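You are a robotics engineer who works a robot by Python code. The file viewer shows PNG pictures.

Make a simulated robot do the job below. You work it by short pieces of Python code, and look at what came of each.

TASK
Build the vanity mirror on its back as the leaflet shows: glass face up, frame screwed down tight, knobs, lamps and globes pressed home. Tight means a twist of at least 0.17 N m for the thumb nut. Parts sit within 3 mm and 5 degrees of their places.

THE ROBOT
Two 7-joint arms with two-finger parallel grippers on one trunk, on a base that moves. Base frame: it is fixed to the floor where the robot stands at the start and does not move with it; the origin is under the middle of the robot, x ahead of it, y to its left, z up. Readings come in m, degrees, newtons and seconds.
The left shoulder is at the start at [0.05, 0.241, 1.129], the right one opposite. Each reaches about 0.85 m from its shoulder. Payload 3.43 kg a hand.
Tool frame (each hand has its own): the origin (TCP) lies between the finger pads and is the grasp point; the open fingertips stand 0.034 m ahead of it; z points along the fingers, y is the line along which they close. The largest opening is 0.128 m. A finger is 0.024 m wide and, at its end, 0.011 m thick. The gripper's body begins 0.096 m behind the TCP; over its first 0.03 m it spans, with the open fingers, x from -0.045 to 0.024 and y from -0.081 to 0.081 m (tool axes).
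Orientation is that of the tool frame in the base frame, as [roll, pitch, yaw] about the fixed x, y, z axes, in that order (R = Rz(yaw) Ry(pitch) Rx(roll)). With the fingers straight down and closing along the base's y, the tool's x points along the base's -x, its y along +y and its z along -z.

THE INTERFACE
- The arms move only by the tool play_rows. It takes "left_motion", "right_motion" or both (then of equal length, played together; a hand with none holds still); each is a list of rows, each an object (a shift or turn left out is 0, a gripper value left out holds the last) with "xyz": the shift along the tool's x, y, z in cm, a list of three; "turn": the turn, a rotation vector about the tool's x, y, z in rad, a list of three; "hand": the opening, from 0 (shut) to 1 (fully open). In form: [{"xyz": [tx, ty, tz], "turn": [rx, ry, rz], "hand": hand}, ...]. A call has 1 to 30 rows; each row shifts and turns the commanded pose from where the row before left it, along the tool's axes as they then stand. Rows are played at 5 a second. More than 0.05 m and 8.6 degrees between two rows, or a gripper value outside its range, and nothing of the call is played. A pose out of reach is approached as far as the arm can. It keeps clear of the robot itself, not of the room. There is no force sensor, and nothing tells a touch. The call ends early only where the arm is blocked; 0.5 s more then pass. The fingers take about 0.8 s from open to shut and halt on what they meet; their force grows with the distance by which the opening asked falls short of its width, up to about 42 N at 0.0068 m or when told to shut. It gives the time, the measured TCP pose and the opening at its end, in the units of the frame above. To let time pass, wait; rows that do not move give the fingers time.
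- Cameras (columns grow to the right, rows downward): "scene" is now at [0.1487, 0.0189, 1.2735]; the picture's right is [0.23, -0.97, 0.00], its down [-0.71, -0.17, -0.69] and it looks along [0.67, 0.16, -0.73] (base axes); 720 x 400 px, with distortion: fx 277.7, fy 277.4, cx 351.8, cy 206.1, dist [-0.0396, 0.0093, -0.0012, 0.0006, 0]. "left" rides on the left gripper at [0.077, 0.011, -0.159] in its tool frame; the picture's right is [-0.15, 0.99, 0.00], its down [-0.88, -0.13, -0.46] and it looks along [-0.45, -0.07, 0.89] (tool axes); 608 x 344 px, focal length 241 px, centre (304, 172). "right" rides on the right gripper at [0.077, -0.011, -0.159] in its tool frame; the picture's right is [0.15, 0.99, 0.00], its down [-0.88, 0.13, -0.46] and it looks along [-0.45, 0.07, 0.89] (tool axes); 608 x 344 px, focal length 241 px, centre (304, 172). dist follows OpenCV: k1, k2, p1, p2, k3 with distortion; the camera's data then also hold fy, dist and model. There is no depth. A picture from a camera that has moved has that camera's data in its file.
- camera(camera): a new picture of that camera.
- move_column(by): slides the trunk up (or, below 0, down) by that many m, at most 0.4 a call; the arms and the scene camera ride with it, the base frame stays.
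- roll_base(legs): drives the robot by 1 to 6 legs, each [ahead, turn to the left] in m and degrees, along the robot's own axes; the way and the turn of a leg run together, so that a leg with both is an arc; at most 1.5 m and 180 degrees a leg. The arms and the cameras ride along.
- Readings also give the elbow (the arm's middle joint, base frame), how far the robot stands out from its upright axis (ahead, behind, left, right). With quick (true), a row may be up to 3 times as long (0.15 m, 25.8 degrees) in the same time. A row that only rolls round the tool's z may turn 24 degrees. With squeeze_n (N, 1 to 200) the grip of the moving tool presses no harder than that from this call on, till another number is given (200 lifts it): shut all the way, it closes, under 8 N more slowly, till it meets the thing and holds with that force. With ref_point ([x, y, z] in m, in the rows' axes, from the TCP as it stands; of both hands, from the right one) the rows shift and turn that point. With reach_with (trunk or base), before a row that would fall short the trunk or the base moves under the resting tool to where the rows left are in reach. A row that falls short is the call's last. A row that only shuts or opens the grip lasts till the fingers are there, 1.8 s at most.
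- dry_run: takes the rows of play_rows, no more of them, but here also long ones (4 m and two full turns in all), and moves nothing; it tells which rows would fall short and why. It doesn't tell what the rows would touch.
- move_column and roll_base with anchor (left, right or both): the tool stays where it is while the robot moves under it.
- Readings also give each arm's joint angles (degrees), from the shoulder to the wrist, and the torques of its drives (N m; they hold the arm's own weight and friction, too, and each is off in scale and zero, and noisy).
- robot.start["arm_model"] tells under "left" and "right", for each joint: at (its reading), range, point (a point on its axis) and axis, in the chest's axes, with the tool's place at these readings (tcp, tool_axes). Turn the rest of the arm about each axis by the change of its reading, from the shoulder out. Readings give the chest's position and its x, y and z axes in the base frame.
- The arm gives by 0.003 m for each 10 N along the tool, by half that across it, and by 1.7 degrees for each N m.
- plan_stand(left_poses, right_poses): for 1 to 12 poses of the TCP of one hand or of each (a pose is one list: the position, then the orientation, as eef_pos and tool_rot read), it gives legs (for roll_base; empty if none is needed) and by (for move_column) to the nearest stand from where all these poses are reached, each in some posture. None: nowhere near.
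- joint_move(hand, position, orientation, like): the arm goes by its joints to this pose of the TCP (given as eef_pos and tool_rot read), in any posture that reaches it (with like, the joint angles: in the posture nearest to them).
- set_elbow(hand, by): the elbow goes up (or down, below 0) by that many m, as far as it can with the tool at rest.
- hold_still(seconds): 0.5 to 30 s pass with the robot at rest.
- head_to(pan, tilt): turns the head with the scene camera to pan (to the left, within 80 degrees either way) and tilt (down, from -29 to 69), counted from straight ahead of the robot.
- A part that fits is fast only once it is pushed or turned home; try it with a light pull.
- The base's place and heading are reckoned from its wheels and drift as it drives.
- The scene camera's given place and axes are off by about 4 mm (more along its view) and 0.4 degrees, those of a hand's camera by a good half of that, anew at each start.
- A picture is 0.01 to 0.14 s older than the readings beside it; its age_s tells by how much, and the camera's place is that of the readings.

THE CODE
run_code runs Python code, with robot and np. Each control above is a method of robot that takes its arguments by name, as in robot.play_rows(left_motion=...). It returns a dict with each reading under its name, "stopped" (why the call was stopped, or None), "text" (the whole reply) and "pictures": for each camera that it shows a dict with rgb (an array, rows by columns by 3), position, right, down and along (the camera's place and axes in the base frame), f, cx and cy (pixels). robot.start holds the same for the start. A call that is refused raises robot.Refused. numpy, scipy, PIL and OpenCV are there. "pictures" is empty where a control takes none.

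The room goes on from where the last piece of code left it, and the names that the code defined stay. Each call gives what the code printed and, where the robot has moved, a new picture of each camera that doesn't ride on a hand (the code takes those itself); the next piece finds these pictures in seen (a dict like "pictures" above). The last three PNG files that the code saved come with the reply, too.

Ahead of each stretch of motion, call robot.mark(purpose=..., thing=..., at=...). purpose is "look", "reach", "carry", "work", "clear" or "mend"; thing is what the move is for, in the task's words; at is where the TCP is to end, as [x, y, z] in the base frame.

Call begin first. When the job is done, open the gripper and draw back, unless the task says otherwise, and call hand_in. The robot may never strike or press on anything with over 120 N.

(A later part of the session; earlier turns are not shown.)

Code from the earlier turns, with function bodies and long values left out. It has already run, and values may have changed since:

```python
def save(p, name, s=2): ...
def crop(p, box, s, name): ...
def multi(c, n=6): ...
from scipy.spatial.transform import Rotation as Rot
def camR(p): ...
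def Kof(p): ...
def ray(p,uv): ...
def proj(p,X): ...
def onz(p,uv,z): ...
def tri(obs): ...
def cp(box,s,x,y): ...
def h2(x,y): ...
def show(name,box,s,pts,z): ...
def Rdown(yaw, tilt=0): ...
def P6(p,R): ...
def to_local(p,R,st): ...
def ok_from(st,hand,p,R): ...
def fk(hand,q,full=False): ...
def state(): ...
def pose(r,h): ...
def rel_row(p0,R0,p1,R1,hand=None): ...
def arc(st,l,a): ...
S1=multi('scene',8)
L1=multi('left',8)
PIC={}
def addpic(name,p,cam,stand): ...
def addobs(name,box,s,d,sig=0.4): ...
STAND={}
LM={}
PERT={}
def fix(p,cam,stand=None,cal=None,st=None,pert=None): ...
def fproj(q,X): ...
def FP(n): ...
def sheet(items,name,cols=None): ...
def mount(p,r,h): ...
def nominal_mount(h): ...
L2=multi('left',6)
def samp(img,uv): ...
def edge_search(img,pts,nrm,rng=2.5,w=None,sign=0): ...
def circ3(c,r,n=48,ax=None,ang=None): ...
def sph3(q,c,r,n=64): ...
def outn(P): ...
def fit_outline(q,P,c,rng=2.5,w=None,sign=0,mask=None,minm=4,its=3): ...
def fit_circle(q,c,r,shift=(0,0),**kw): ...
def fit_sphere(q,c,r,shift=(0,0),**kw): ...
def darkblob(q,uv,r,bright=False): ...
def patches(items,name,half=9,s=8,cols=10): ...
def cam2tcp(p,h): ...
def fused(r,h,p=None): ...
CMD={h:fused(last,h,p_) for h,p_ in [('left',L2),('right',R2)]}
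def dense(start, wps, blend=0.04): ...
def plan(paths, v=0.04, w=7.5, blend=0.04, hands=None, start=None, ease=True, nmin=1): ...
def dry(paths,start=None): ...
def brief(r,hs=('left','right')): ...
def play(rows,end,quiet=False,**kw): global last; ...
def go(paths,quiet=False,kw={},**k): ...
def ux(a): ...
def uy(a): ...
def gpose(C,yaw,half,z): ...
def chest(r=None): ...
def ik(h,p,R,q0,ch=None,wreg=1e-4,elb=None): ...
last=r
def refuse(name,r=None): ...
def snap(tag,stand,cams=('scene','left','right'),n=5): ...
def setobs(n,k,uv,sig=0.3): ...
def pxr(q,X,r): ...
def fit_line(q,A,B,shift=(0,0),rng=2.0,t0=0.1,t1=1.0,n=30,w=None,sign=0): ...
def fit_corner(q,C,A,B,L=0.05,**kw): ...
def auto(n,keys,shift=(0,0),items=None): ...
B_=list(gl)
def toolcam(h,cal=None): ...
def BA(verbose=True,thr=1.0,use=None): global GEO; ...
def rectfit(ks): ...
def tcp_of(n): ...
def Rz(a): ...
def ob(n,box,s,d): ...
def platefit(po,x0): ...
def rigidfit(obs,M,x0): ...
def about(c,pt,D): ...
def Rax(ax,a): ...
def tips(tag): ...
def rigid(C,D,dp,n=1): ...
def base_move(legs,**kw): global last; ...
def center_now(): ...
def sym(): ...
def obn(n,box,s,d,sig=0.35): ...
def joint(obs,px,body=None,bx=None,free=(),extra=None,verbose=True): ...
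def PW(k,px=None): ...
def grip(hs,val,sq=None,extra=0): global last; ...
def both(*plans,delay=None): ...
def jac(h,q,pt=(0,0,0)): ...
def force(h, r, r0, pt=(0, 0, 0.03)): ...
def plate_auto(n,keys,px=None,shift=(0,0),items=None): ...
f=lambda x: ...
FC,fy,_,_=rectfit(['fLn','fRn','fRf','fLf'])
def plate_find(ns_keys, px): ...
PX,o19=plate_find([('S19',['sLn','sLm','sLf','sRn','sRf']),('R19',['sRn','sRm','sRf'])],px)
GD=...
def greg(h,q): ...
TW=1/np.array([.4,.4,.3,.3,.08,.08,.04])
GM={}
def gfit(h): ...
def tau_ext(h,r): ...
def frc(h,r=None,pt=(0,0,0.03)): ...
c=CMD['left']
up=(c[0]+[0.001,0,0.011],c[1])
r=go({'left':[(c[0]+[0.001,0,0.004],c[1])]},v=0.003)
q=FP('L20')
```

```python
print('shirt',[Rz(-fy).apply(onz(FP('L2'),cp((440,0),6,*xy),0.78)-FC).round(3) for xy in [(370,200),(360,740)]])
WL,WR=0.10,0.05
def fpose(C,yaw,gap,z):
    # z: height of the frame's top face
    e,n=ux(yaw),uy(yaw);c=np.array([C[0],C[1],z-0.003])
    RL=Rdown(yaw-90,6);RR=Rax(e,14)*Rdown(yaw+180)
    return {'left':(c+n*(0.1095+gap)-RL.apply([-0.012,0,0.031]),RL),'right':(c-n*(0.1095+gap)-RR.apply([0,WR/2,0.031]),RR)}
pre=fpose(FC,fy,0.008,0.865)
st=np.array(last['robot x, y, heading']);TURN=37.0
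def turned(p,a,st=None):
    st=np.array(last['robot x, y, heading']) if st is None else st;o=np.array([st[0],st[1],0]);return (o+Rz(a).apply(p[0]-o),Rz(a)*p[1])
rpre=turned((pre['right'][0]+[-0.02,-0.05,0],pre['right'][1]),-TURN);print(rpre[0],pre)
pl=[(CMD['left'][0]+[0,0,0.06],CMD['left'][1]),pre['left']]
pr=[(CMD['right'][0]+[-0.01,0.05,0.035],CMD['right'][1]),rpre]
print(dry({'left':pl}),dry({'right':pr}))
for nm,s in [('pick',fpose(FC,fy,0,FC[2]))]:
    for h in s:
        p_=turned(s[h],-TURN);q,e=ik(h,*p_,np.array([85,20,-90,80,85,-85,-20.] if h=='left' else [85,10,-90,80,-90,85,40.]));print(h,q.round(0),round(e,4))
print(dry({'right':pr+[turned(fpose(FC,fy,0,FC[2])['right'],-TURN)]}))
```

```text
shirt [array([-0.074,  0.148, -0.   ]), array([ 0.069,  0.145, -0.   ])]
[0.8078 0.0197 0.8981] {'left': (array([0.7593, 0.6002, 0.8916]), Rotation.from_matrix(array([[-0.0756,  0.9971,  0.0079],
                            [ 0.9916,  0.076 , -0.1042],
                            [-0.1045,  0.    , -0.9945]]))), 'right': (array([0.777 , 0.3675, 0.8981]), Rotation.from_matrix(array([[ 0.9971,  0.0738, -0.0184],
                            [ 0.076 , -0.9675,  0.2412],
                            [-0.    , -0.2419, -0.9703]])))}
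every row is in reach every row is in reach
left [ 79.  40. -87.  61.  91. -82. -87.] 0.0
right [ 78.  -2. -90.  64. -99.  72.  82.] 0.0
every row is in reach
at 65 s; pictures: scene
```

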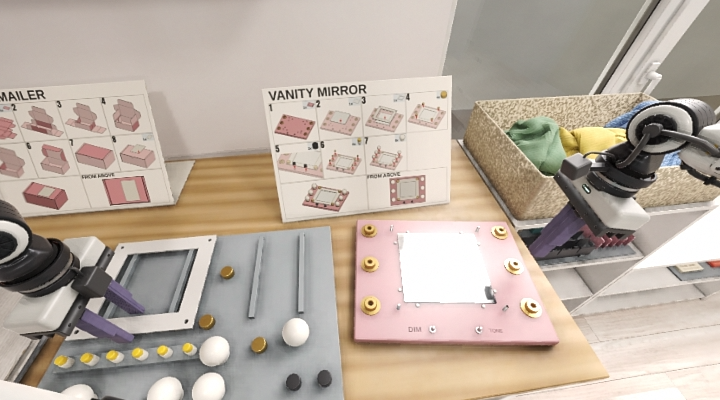

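```python
robot.mark(purpose='reach',thing='frame',at=pre['left'][0].tolist())
r=play(*both(plan({'left':pl},v=[0.02,0.035],blend=0.04,hands={'left':(WL/0.128,1.1,1.8)}),plan({'right':pr},v=0.04,hands={'right':(WR/0.128,1,1.6)})))
robot.mark(purpose='reach',thing='frame',at=(pre['right'][0]+[-0.02,-0.05,0]).tolist())
r=robot.roll_base(legs=[[0.0,TURN]],anchor='left');last=r;print(r['text'])
for h in CMD: CMD[h]=fused(r,h)
```

```text
t 69.3 stopped None chest z 1.125
left [0.7596 0.602  0.8896] err mm [ 0.3  1.8 -2. ] deg [-0.3 -0.1  0.1] open 0.1005 
   q [83.9, 109.2, -86.2, 96.0, 98.0, -87.1, -83.1] tau [2.11, 1.26, 6.68, -0.37, 0.08, 0.0, -0.04]
right [0.8063 0.0197 0.8982] err mm [-1.5 -0.   0.1] deg [0.2 0.1 0. ] open 0.0501 
   q [92.0, 11.4, -92.4, 86.7, -88.3, 74.0, 92.1] tau [14.94, 0.26, 6.09, -0.41, 0.0, -0.35, 0.12]
{"left joints allow a turn about the tool's z of": [90.0, -250.0], "right joints allow a turn about the tool's z of": [80.0, -260.0]}
time: 75.4
left_eef_pos: [0.7649, 0.597, 0.8909]
left_tool_rot: [179.9, 6.3, 93.9]
left_opening: 0.1005
left_joint angles: [88.0, 42.2, -86.5, 62.7, 93.9, -90.8, -86.0]
left_joint torques: [14.17, -0.16, 5.86, 0.34, 0.03, 0.03, -0.01]
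left_elbow: [0.4651, 0.605, 1.1181]
right_eef_pos: [0.7577, 0.3112, 0.8988]
right_tool_rot: [-166.2, 0.2, 3.9]
right_opening: 0.0501
right_joint angles: [91.9, 11.2, -92.4, 86.6, -88.4, 74.2, 92.1]
right_joint torques: [14.87, 0.11, 6.2, -0.55, 0.05, -0.31, 0.07]
right_elbow: [0.7722, -0.0482, 1.1377]
trunk travel left (down, up): [-0.299, 0.103]
robot x, y, heading: [0.3391, 0.0914, 20.3]
stands out: [0.647, 0.28, 0.494, 0.338]
chest position: [0.3398, 0.0928, 1.1255]
chest axes: [[0.9364, 0.351, 0.0], [-0.351, 0.9364, 0.0002], [0.0001, -0.0002, 1.0]]
head pan, tilt: [13.5, 46.5]
at 75 s; pictures: scene
```

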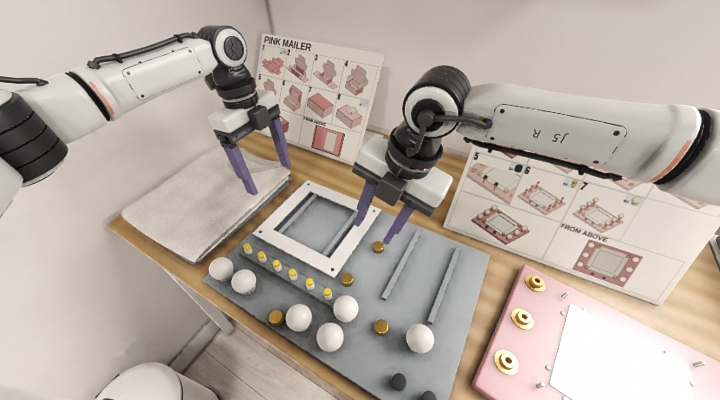

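```python
def register(n,keys,rngs=(0,),**kw):
    auto(n,keys);return BA(False)
snap('22',4,n=4)
q=FP('S22');it=[]
for k in ['hLn','hRn','hLf','b1','b3']: uv=fproj(q,LM[k])[0];it.append((q,k,uv,[(uv,'red')]))
for n,ks in [('L22',['hLn','hLf']),('R22',['hRn','hRf','b2','b4'])]:
    q=FP(n)
    for k in ks: uv=fproj(q,LM[k])[0];it.append((q,n+k,uv,[(uv,'red')]))
patches(it,'a.png',half=18,s=4);save(PIC['L22']['p'],'b.png');save(PIC['R22']['p'],'c.png')
```

```text
at 75 s; pictures: a.png, b.png, c.png
```

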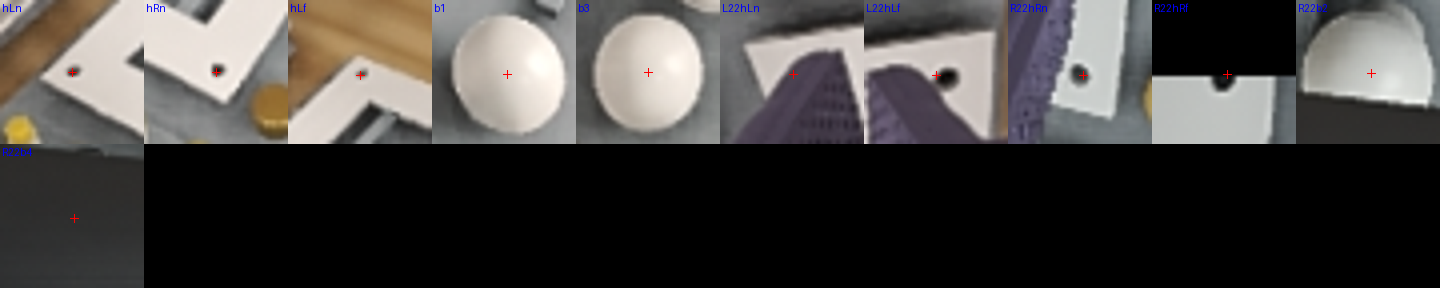

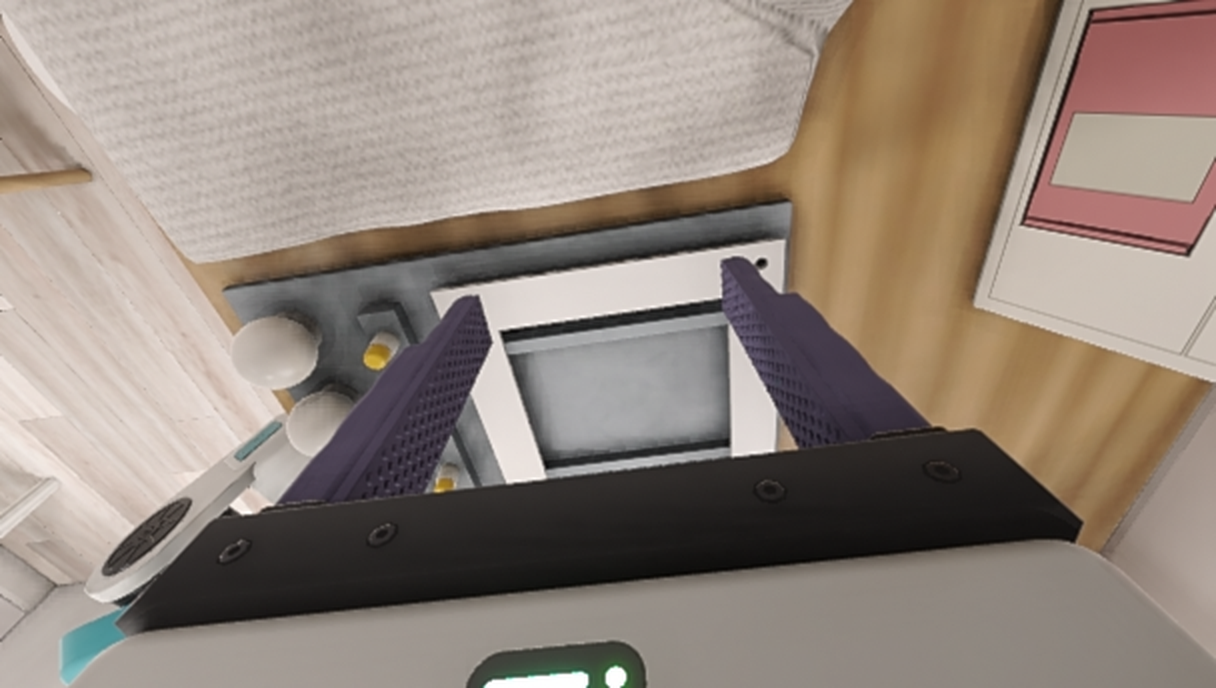

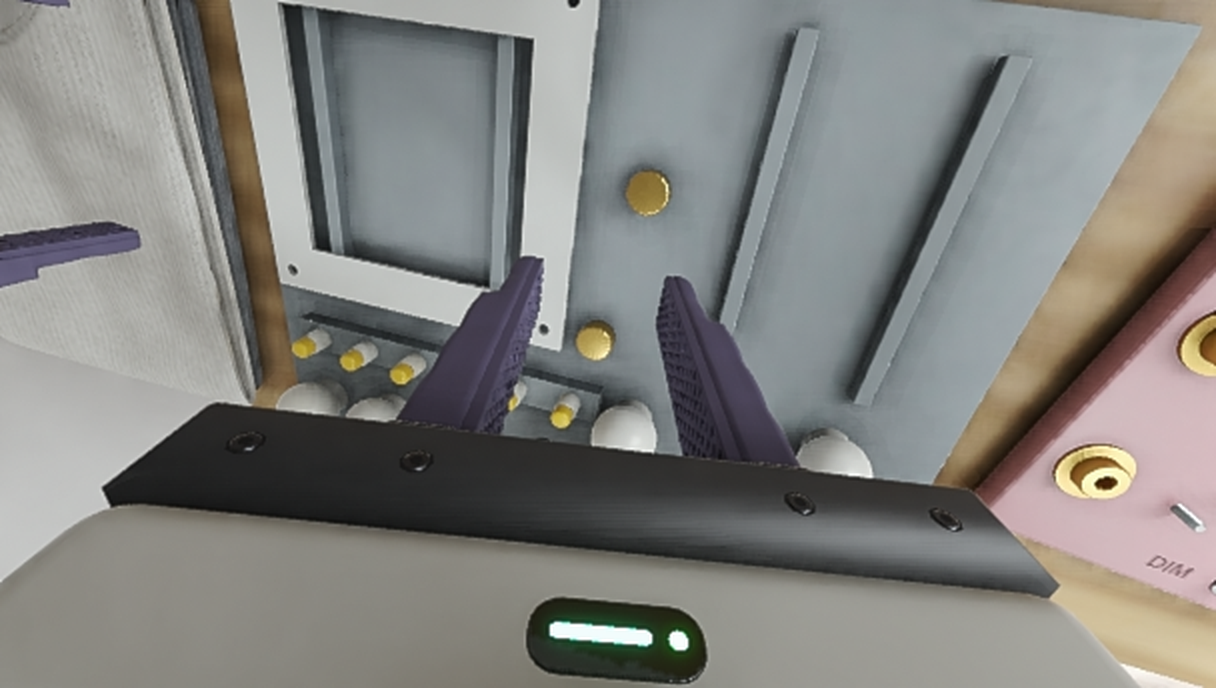

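```python
CUR=4
def pose(r,h):
    P,R=np.array(r[h+'_eef_pos'],float), Rot.from_euler('xyz',r[h+'_tool_rot'],degrees=True);return P,R
def tomap(c,stand=None):
    s=STAND.get(CUR if stand is None else stand)
    if s is None: return c
    D=Rot.from_rotvec([0,0,s[2]]);o=np.array([0.7,0.1,0]);return (D.apply(c[0]-o)+o+[s[0],s[1],0],D*c[1])
def brief(r,hs=('left','right')):
    print('t',r['time'],'stopped',r['stopped'],'chest z',r['chest position'][2])
    for h in hs:
        P,R=tomap(pose(r,h))
        print(h,P,'err',((P-CMD[h][0])*1e3).round(1),np.degrees((R*CMD[h][1].inv()).as_rotvec()).round(1),'open',r[h+'_opening'],'F',frc(h,r)[0],'q',np.round(r[h+'_joint angles']).astype(int).tolist())
    known={'stopped','text','pictures'}|set(robot.start)
    ex={k:v for k,v in r.items() if k not in known and 'allow a turn' not in k}
    if ex: print(ex)
auto('S22',['hLn','hRn','hLf','fLn','fRn','fLf','iLn','iRn','iLf','mLn','mRf']+B_)
auto('L22',['hLf','fLf','mLn','b6','iLn'],shift=(2.7,0.7));addobs('L22',(0,0),2,dict(fLn=(430,293),l6=(376,360)),0.6)
auto('R22',['hRn','hLn','iRf','iLf','iLn','mRf','fLn']);addobs('R22',(0,0),2,dict(n1=(647,194),n2=(595,343),fRn=(561,351)),0.5)
sd=BA(False);print(STAND,{n:(PERT[n]*[1e3,1e3,1e3,57.3,57.3,57.3]).round(1) for n in ['S22','L22','R22']})
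for h in CMD: CMD[h]=tcp_of(h[0].upper()+'22')
FC,fy,_,_=rectfit(['fLn','fRn','fRf','fLf']);print(FC,fy)
a=fpose(FC,fy,0.005,FC[2]+0.05);b=fpose(FC,fy,0.005,FC[2]+0.02)
robot.mark(purpose='reach',thing='frame',at=b['left'][0].tolist())
r=go({h:[a[h],b[h]] for h in a},v=[0.025,0.012],blend=0.02)
snap('23',4,('left','right'),n=4);save(PIC['L23']['p'],'b.png');save(PIC['R23']['p'],'c.png')
```

```text
{1: array([ 0.001 , -0.0005, -0.0005]), 3: array([ 0.0003, -0.0007,  0.    ]), 4: array([ 0.0002, -0.    ,  0.0037])} {'S22': array([ 0. , -0.3,  0.2, -0. ,  0. ,  0.1]), 'L22': array([-0.5, -0.5,  0.1,  0.1, -0. , -0. ]), 'R22': array([ 0.5, -0.2, -0.1,  0.1,  0. ,  0. ])}
[0.7695 0.4682 0.7813] 4.333220607054891
t 77.0 stopped None chest z 1.1255
left [0.7604 0.5989 0.8281] err [0.8 1.4 0.2] [-0.3 -0.1 -0.1] open 0.1005 F [ 0.44  0.32 -1.39 -0.05] q [81, 42, -87, 62, 92, -84, -87]
right [0.7758 0.3711 0.8336] err [-1.1  0.4 -0.8] [-0.1 -0.1 -0. ] open 0.0501 F [ 0.39  0.23 -0.85  0.07] q [85, -1, -95, 66, -91, 70, 84]
at 77 s; pictures: scene, b.png, c.png
```

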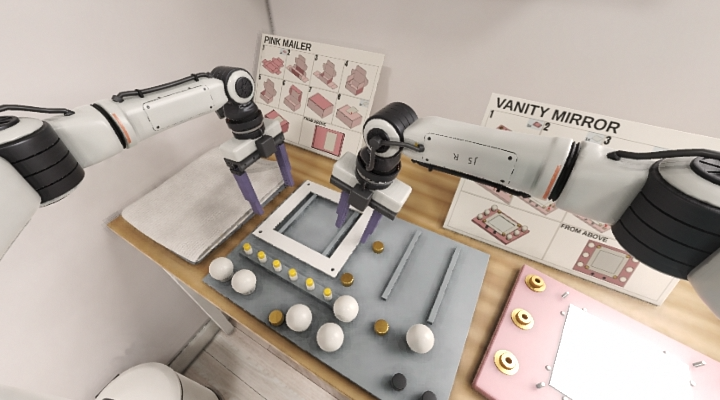

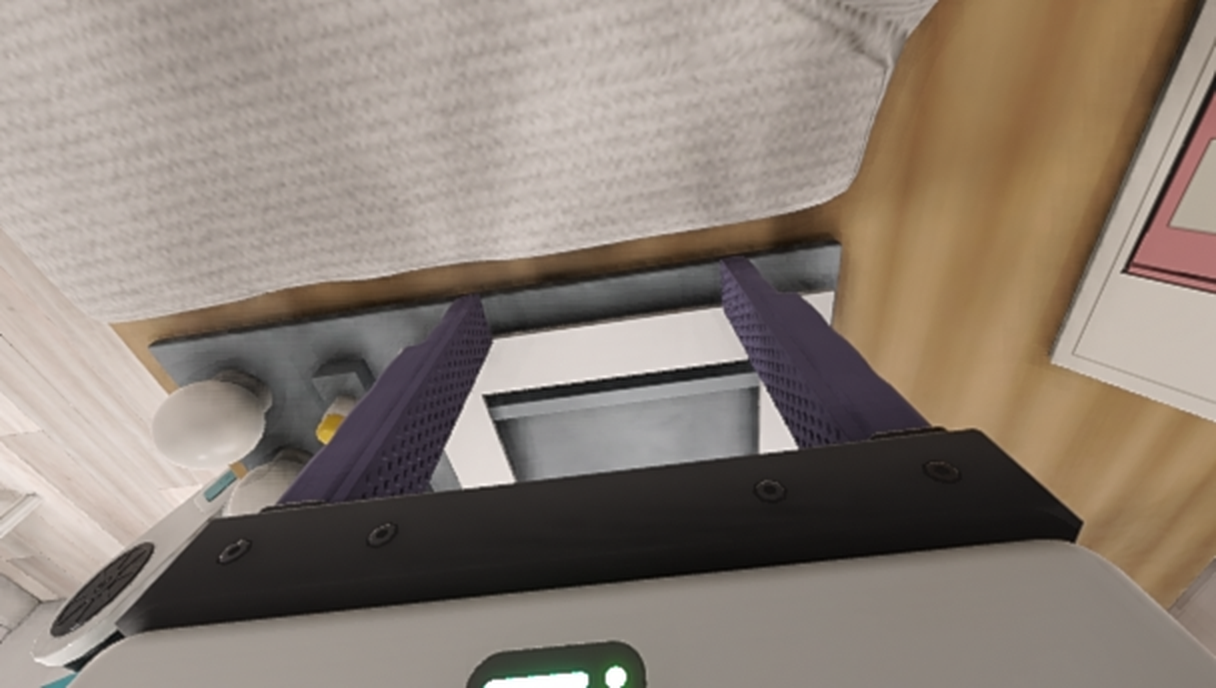

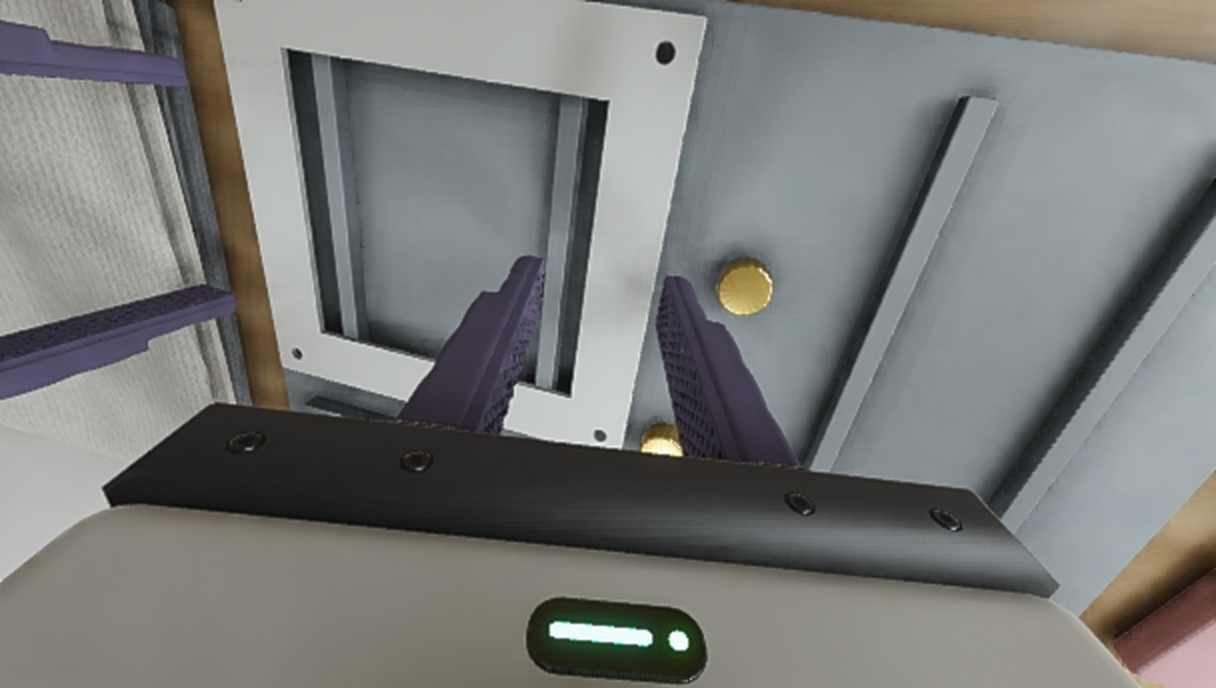

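```python
auto('R23',['hRn','hRf','hLn','iRf','iLf','iLn','fRf','fLn']);addobs('R23',(0,0),2,dict(n1=(746,289)),0.5)
auto('L23',['mLn','b6','iLn'])
sd=BA(False);FC,fy,_,_=rectfit(['fLn','fRn','fRf','fLf']);print(FC,fy)
for h in CMD:
    T,R=tcp_of(h[0].upper()+'23');print(h,(T-CMD[h][0])*1e3);CMD[h]=(T,R)
a=fpose(FC,fy,0.004,FC[2]-0.0005);b=fpose(FC,fy,-0.0085,FC[2]-0.0005)
robot.mark(purpose='reach',thing='frame',at=b['left'][0].tolist())
r=go({h:[a[h],b[h]] for h in a},v=[0.007,0.0025],blend=0.002)
snap('24',4,('left','right'),n=4);save(PIC['L24']['p'],'b.png');save(PIC['R24']['p'],'c.png')
```

```text
[0.7694 0.4681 0.7815] 4.343690070700575
left [-0.306   1.006   0.8091]
right [-1.1234  0.4334  0.1533]
t 79.1 stopped None chest z 1.1255
left [0.7585 0.5909 0.8068] err [-2.1  7.  -0.8] [1.4 0.2 0.8] open 0.1005 F [  1.19 -11.23  -0.83  -0.04] q [79, 41, -87, 63, 89, -82, -84]
right [0.7786 0.3786 0.8132] err [ 2.8 -5.5 -1. ] [-1.1  0.1  0.1] open 0.0511 F [-0.18 11.94 -0.91 -0.02] q [83, -4, -96, 60, -91, 69, 81]
at 79 s; pictures: scene, b.png, c.png
```

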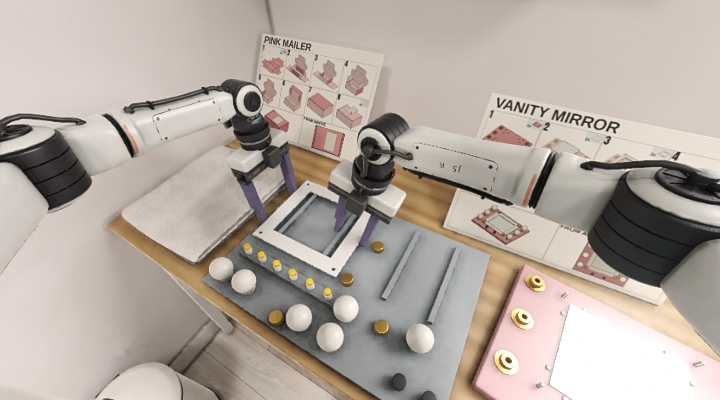

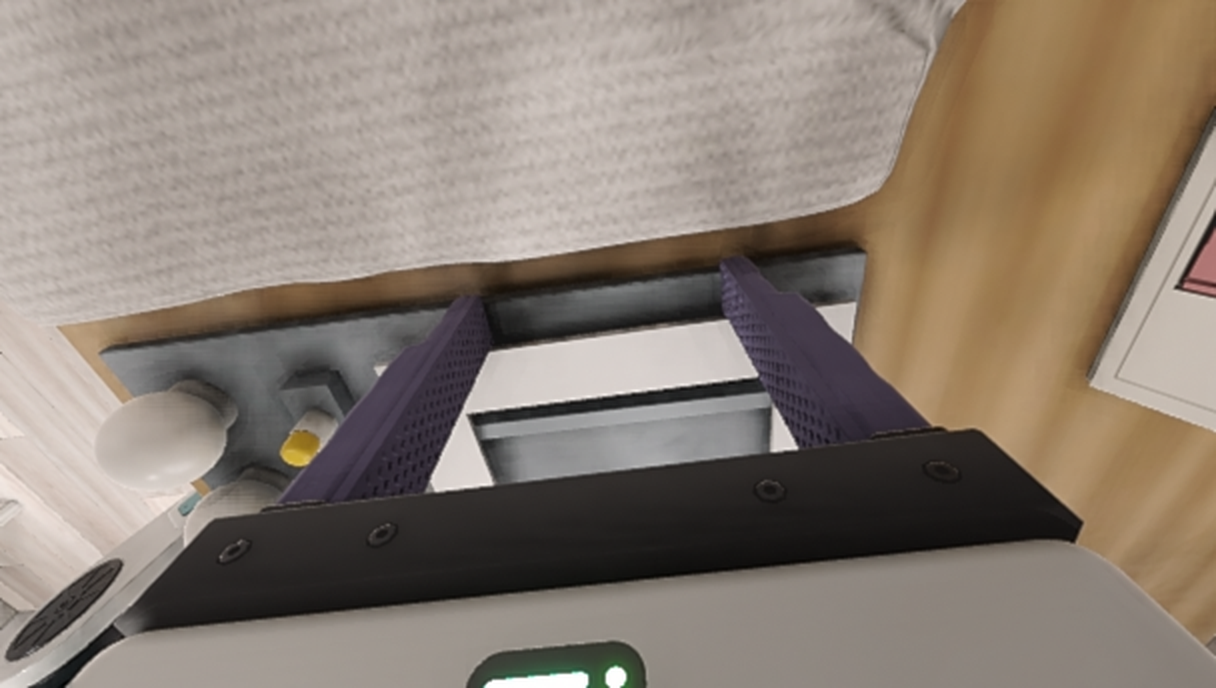

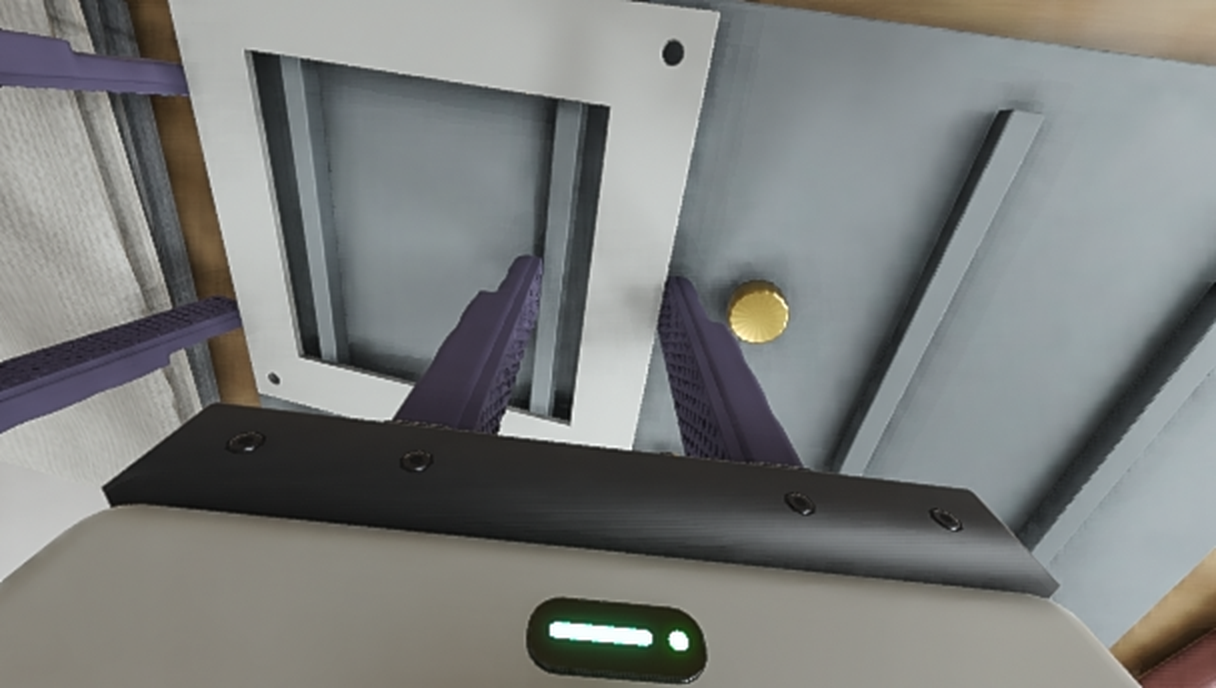

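```python
n_=uy(fy);p={}
for h,s_ in (('left',-1),('right',1)):
    c=CMD[h];a=c[0]+s_*0.0025*n_;p[h]=[(a,c[1]),(a+[0,0,0.02],c[1])]
robot.mark(purpose='carry',thing='frame',at=p['left'][-1][0].tolist())
r=go(p,v=[0.002,0.006],blend=0.001)
snap('25',4,('left','right'),n=3)
sheet([(PIC['L24']['p'],(170,110,450,250),3),(PIC['L25']['p'],(170,110,450,250),3),(PIC['R24']['p'],(80,0,360,230),3),(PIC['R25']['p'],(80,0,360,230),3)],'a.png',2)
```

```text
t 80.7 stopped None chest z 1.1287
left [0.7603 0.5906 0.8251] err [-0.5  9.2 -2.5] [1.8 0.2 0.7] open 0.1005 F [  0.74 -15.78   0.99  -0.05] q [82, 42, -88, 64, 90, -84, -83]
right [0.7785 0.3794 0.8306] err [ 2.9 -7.2 -3.6] [-1.9 -0.   0.2] open 0.0519 F [-0.75 16.57  0.84 -0.1 ] q [85, -4, -95, 60, -90, 71, 81]
at 81 s; pictures: scene, a.png
```

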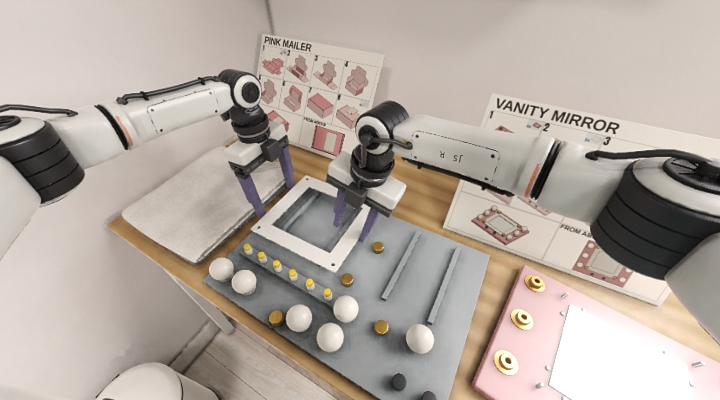

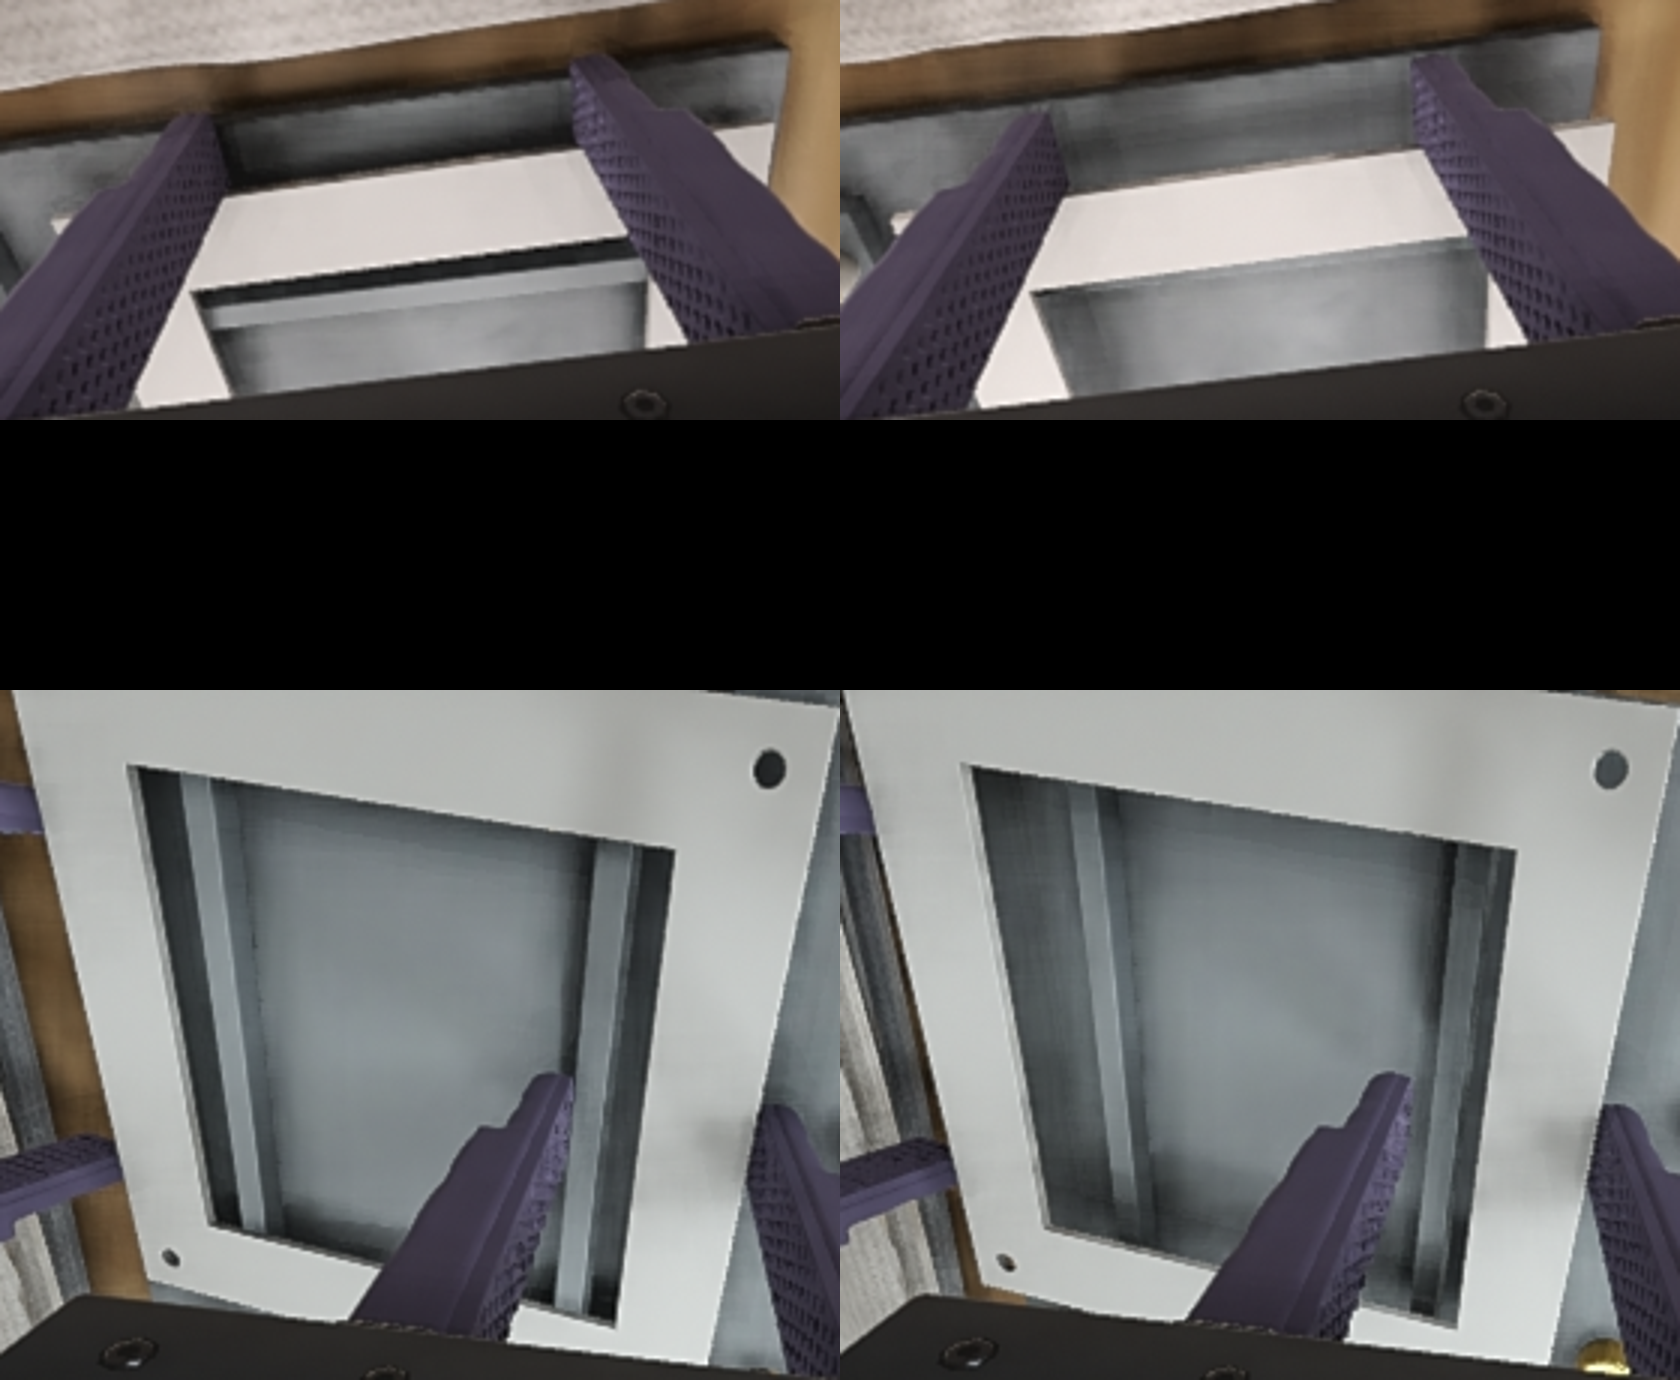

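```python
def rigid_path(C,steps,n=4):
    # steps: list of (centre, yaw change from now); returns waypoints
    out={h:[] for h in CMD};c0=np.array(C,float);a0=0
    for c1,a1,k in steps:
        for t in np.arange(1,k+1)/k:
            D=Rz(a0+(a1-a0)*t);c=c0+(np.array(c1)-c0)*t
            for h in CMD: out[h].append((c+D.apply(CMD[h][0]-C),D*CMD[h][1]))
        c0,a0=np.array(c1,float),a1
    return out
Cf=np.array([FC[0],FC[1],0.799]);mid=np.array([0.762,0.217,0.843]);half=np.array([0.766,0.345,0.843])
p=rigid_path(Cf,[([FC[0],FC[1],0.843],0,1),(half,9.5,3),(mid,19,3)]);print(dry(p))
robot.mark(purpose='carry',thing='frame',at=p['left'][-1][0].tolist())
r=go(rigid_path(Cf,[([FC[0],FC[1],0.843],0,1),(half,9.5,3)]),v=0.011,w=1.2,blend=0.015)
FL,FR=frc('left')[0],frc('right')[0]
if abs(FL[3])<0.4 and np.hypot(*FL[:2])>9:
    r=go(rigid_path(half,[(mid,9.5,3)]),v=0.011,w=1.2,blend=0.015)
snap('26',4,('left','right'),n=3)
sheet([(PIC['L25']['p'],(170,110,450,250),3),(PIC['L26']['p'],(170,110,450,250),3),(PIC['R25']['p'],(80,0,360,230),3),(PIC['R26']['p'],(80,0,360,230),3)],'a.png',2)
```

```text
every row is in reach
t 84.8 stopped None chest z 1.1279
left [0.7374 0.4633 0.8698] err [-1.4  7.9 -1.8] [1.9 0.7 0.4] open 0.1005 F [  4.19 -15.63   0.3    0.07] q [85, 42, -88, 91, 90, -87, -48]
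right [0.79   0.2566 0.8758] err [ 4.4 -9.  -2.4] [-1.7 -0.2 -0.1] open 0.0519 F [-4.51 15.62  0.62 -0.12] q [89, 20, -93, 89, -88, 75, 75]
t 88.1 stopped None chest z 1.1294
left [0.7144 0.329  0.8687] err [-2.5  7.6 -2.9] [2.2 0.9 0.3] open 0.1005 F [  7.83 -16.57   1.12   0.12] q [85, 31, -89, 104, 86, -86, -15]
right [0.801  0.1343 0.8756] err [ 6.6 -7.6 -2.6] [-1.5 -0.5 -0.2] open 0.0523 F [-8.39 16.1   1.04 -0.14] q [88, 42, -92, 104, -86, 77, 60]
at 88 s; pictures: scene, a.png
```

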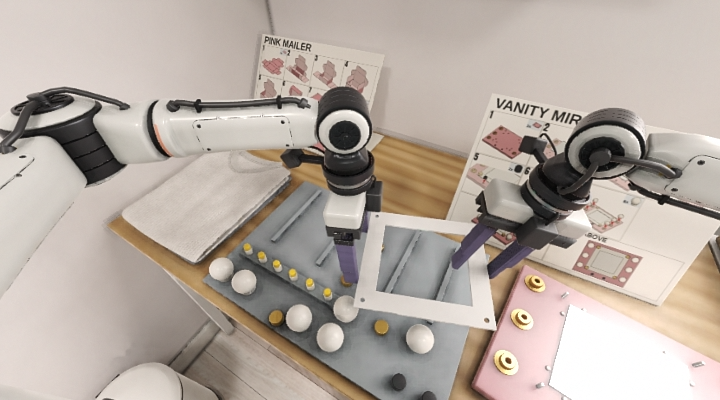

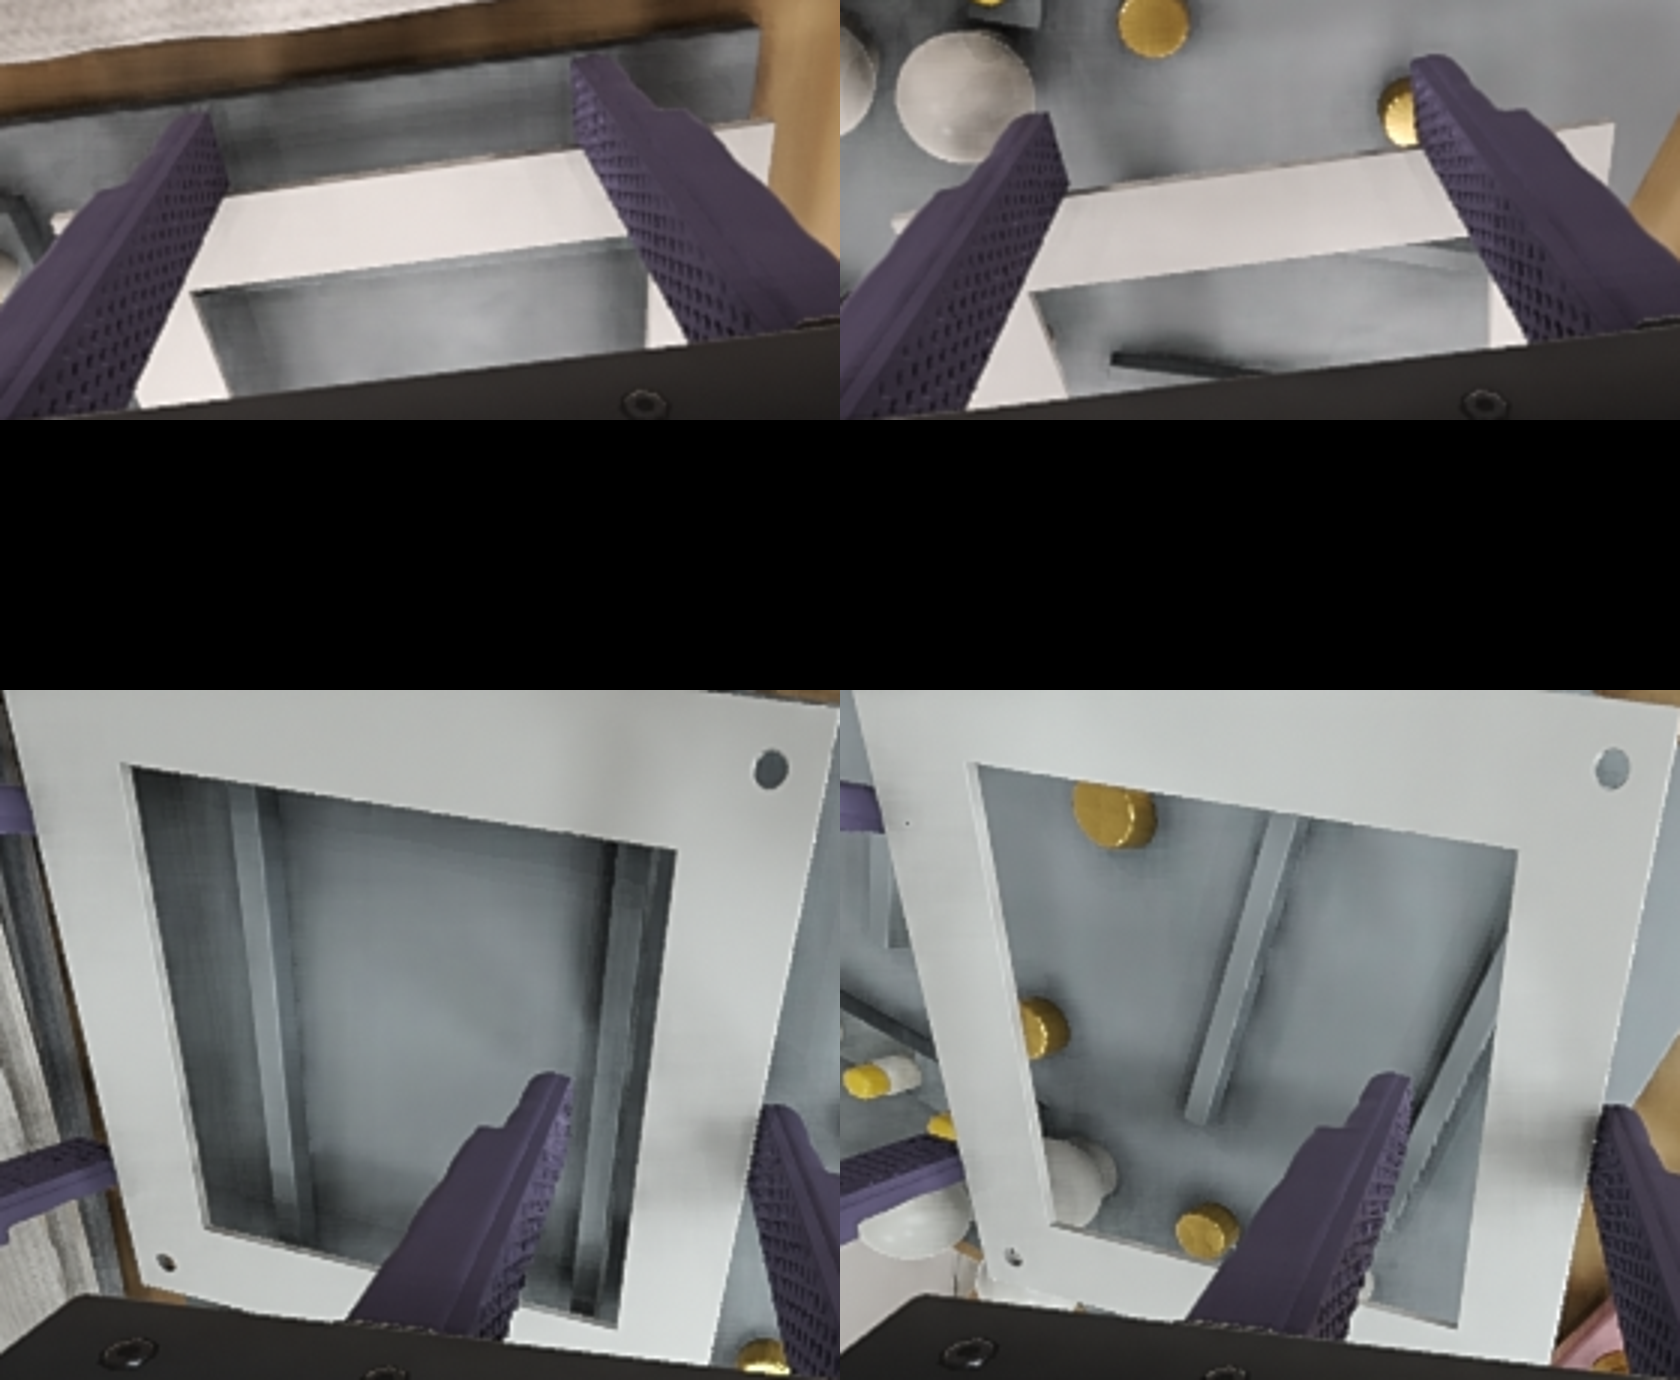

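```python
def base_move(legs,newstand,**kw):
    global last,CUR
    s0=np.array(last['robot x, y, heading']);before={h:tomap(fused(last,h)) for h in CMD}
    r=robot.roll_base(legs=legs,**kw);last=r
    after={h:tomap(fused(r,h)) for h in CMD}
    a=np.mean([(after[h][1]*before[h][1].inv()).as_rotvec(degrees=True)[2] for h in CMD]+[r['robot x, y, heading'][2]-s0[2]]);D=Rz(a)
    t=np.mean([after[h][0]-D.apply(before[h][0]) for h in CMD],0);t[2]=0
    for h in CMD: CMD[h]=(D.apply(CMD[h][0])+t,D*CMD[h][1])
    STAND[newstand]=STAND[CUR].copy();CUR=newstand
    print(r['robot x, y, heading'],r['stopped']);return D,t
robot.mark(purpose='carry',thing='frame',at=[0.783,0.11,0.869])
D,t=base_move([[0.0,-30.0]],5);brief(last)
FL=frc('left')[0];C=D.apply(mid)+t;yw=fy+19+D.as_rotvec(degrees=True)[2];print(C,yw)
if abs(FL[3])<0.45 and np.hypot(*FL[:2])>9:
    tgt=np.array([PX[0],PX[1],0.818])
    p=rigid_path(C,[([PX[0],PX[1]+0.004,0.835],PX[2]-yw,2),(tgt,PX[2]-yw,1)])
    robot.mark(purpose='carry',thing='frame',at=p['left'][-1][0].tolist())
    r=go(p,v=[0.011,0.011,0.007],w=1.2,blend=0.01)
snap('27',5,n=4)
save(PIC['L27']['p'],'b.png');save(PIC['R27']['p'],'c.png');crop(PIC['S27']['p'],(360,195,620,375),6,'a.png')
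```

```text
[0.3402, 0.0935, -9.2] None
t 90.0 stopped None chest z 1.1294
left [0.7848 0.1084 0.8681] err [ 3.7  7.9 -3.5] [ 2.1 -0.  -0. ] open 0.1005 F [ -1.59 -18.41   0.1    0.19] q [85, 31, -88, 103, 87, -86, -15]
right [ 0.7587 -0.1035  0.8764] err [ 0.3 -9.8 -1.8] [-1.6  0.4 -0.4] open 0.0523 F [ 1.01 17.95  1.32 -0.08] q [88, 42, -92, 104, -86, 77, 60]
[ 0.7679 -0.0124  0.843 ] -6.662765162371294
t 93.0 stopped None chest z 1.1295
left [0.7919 0.0033 0.8424] err [ 2.8  6.5 -4.2] [ 2.3 -0.2 -0.3] open 0.1005 F [ -0.37 -17.81  -0.32   0.26] q [82, 12, -89, 85, 83, -85, -11]
right [ 0.7774 -0.2065  0.85  ] err [ 0.9 -8.3 -3.2] [-1.5  0.3 -0.3] open 0.0523 F [-0.08 17.98  0.93 -0.03] q [84, 51, -90, 95, -84, 78, 38]
at 93 s; pictures: scene, b.png, c.png, a.png
```

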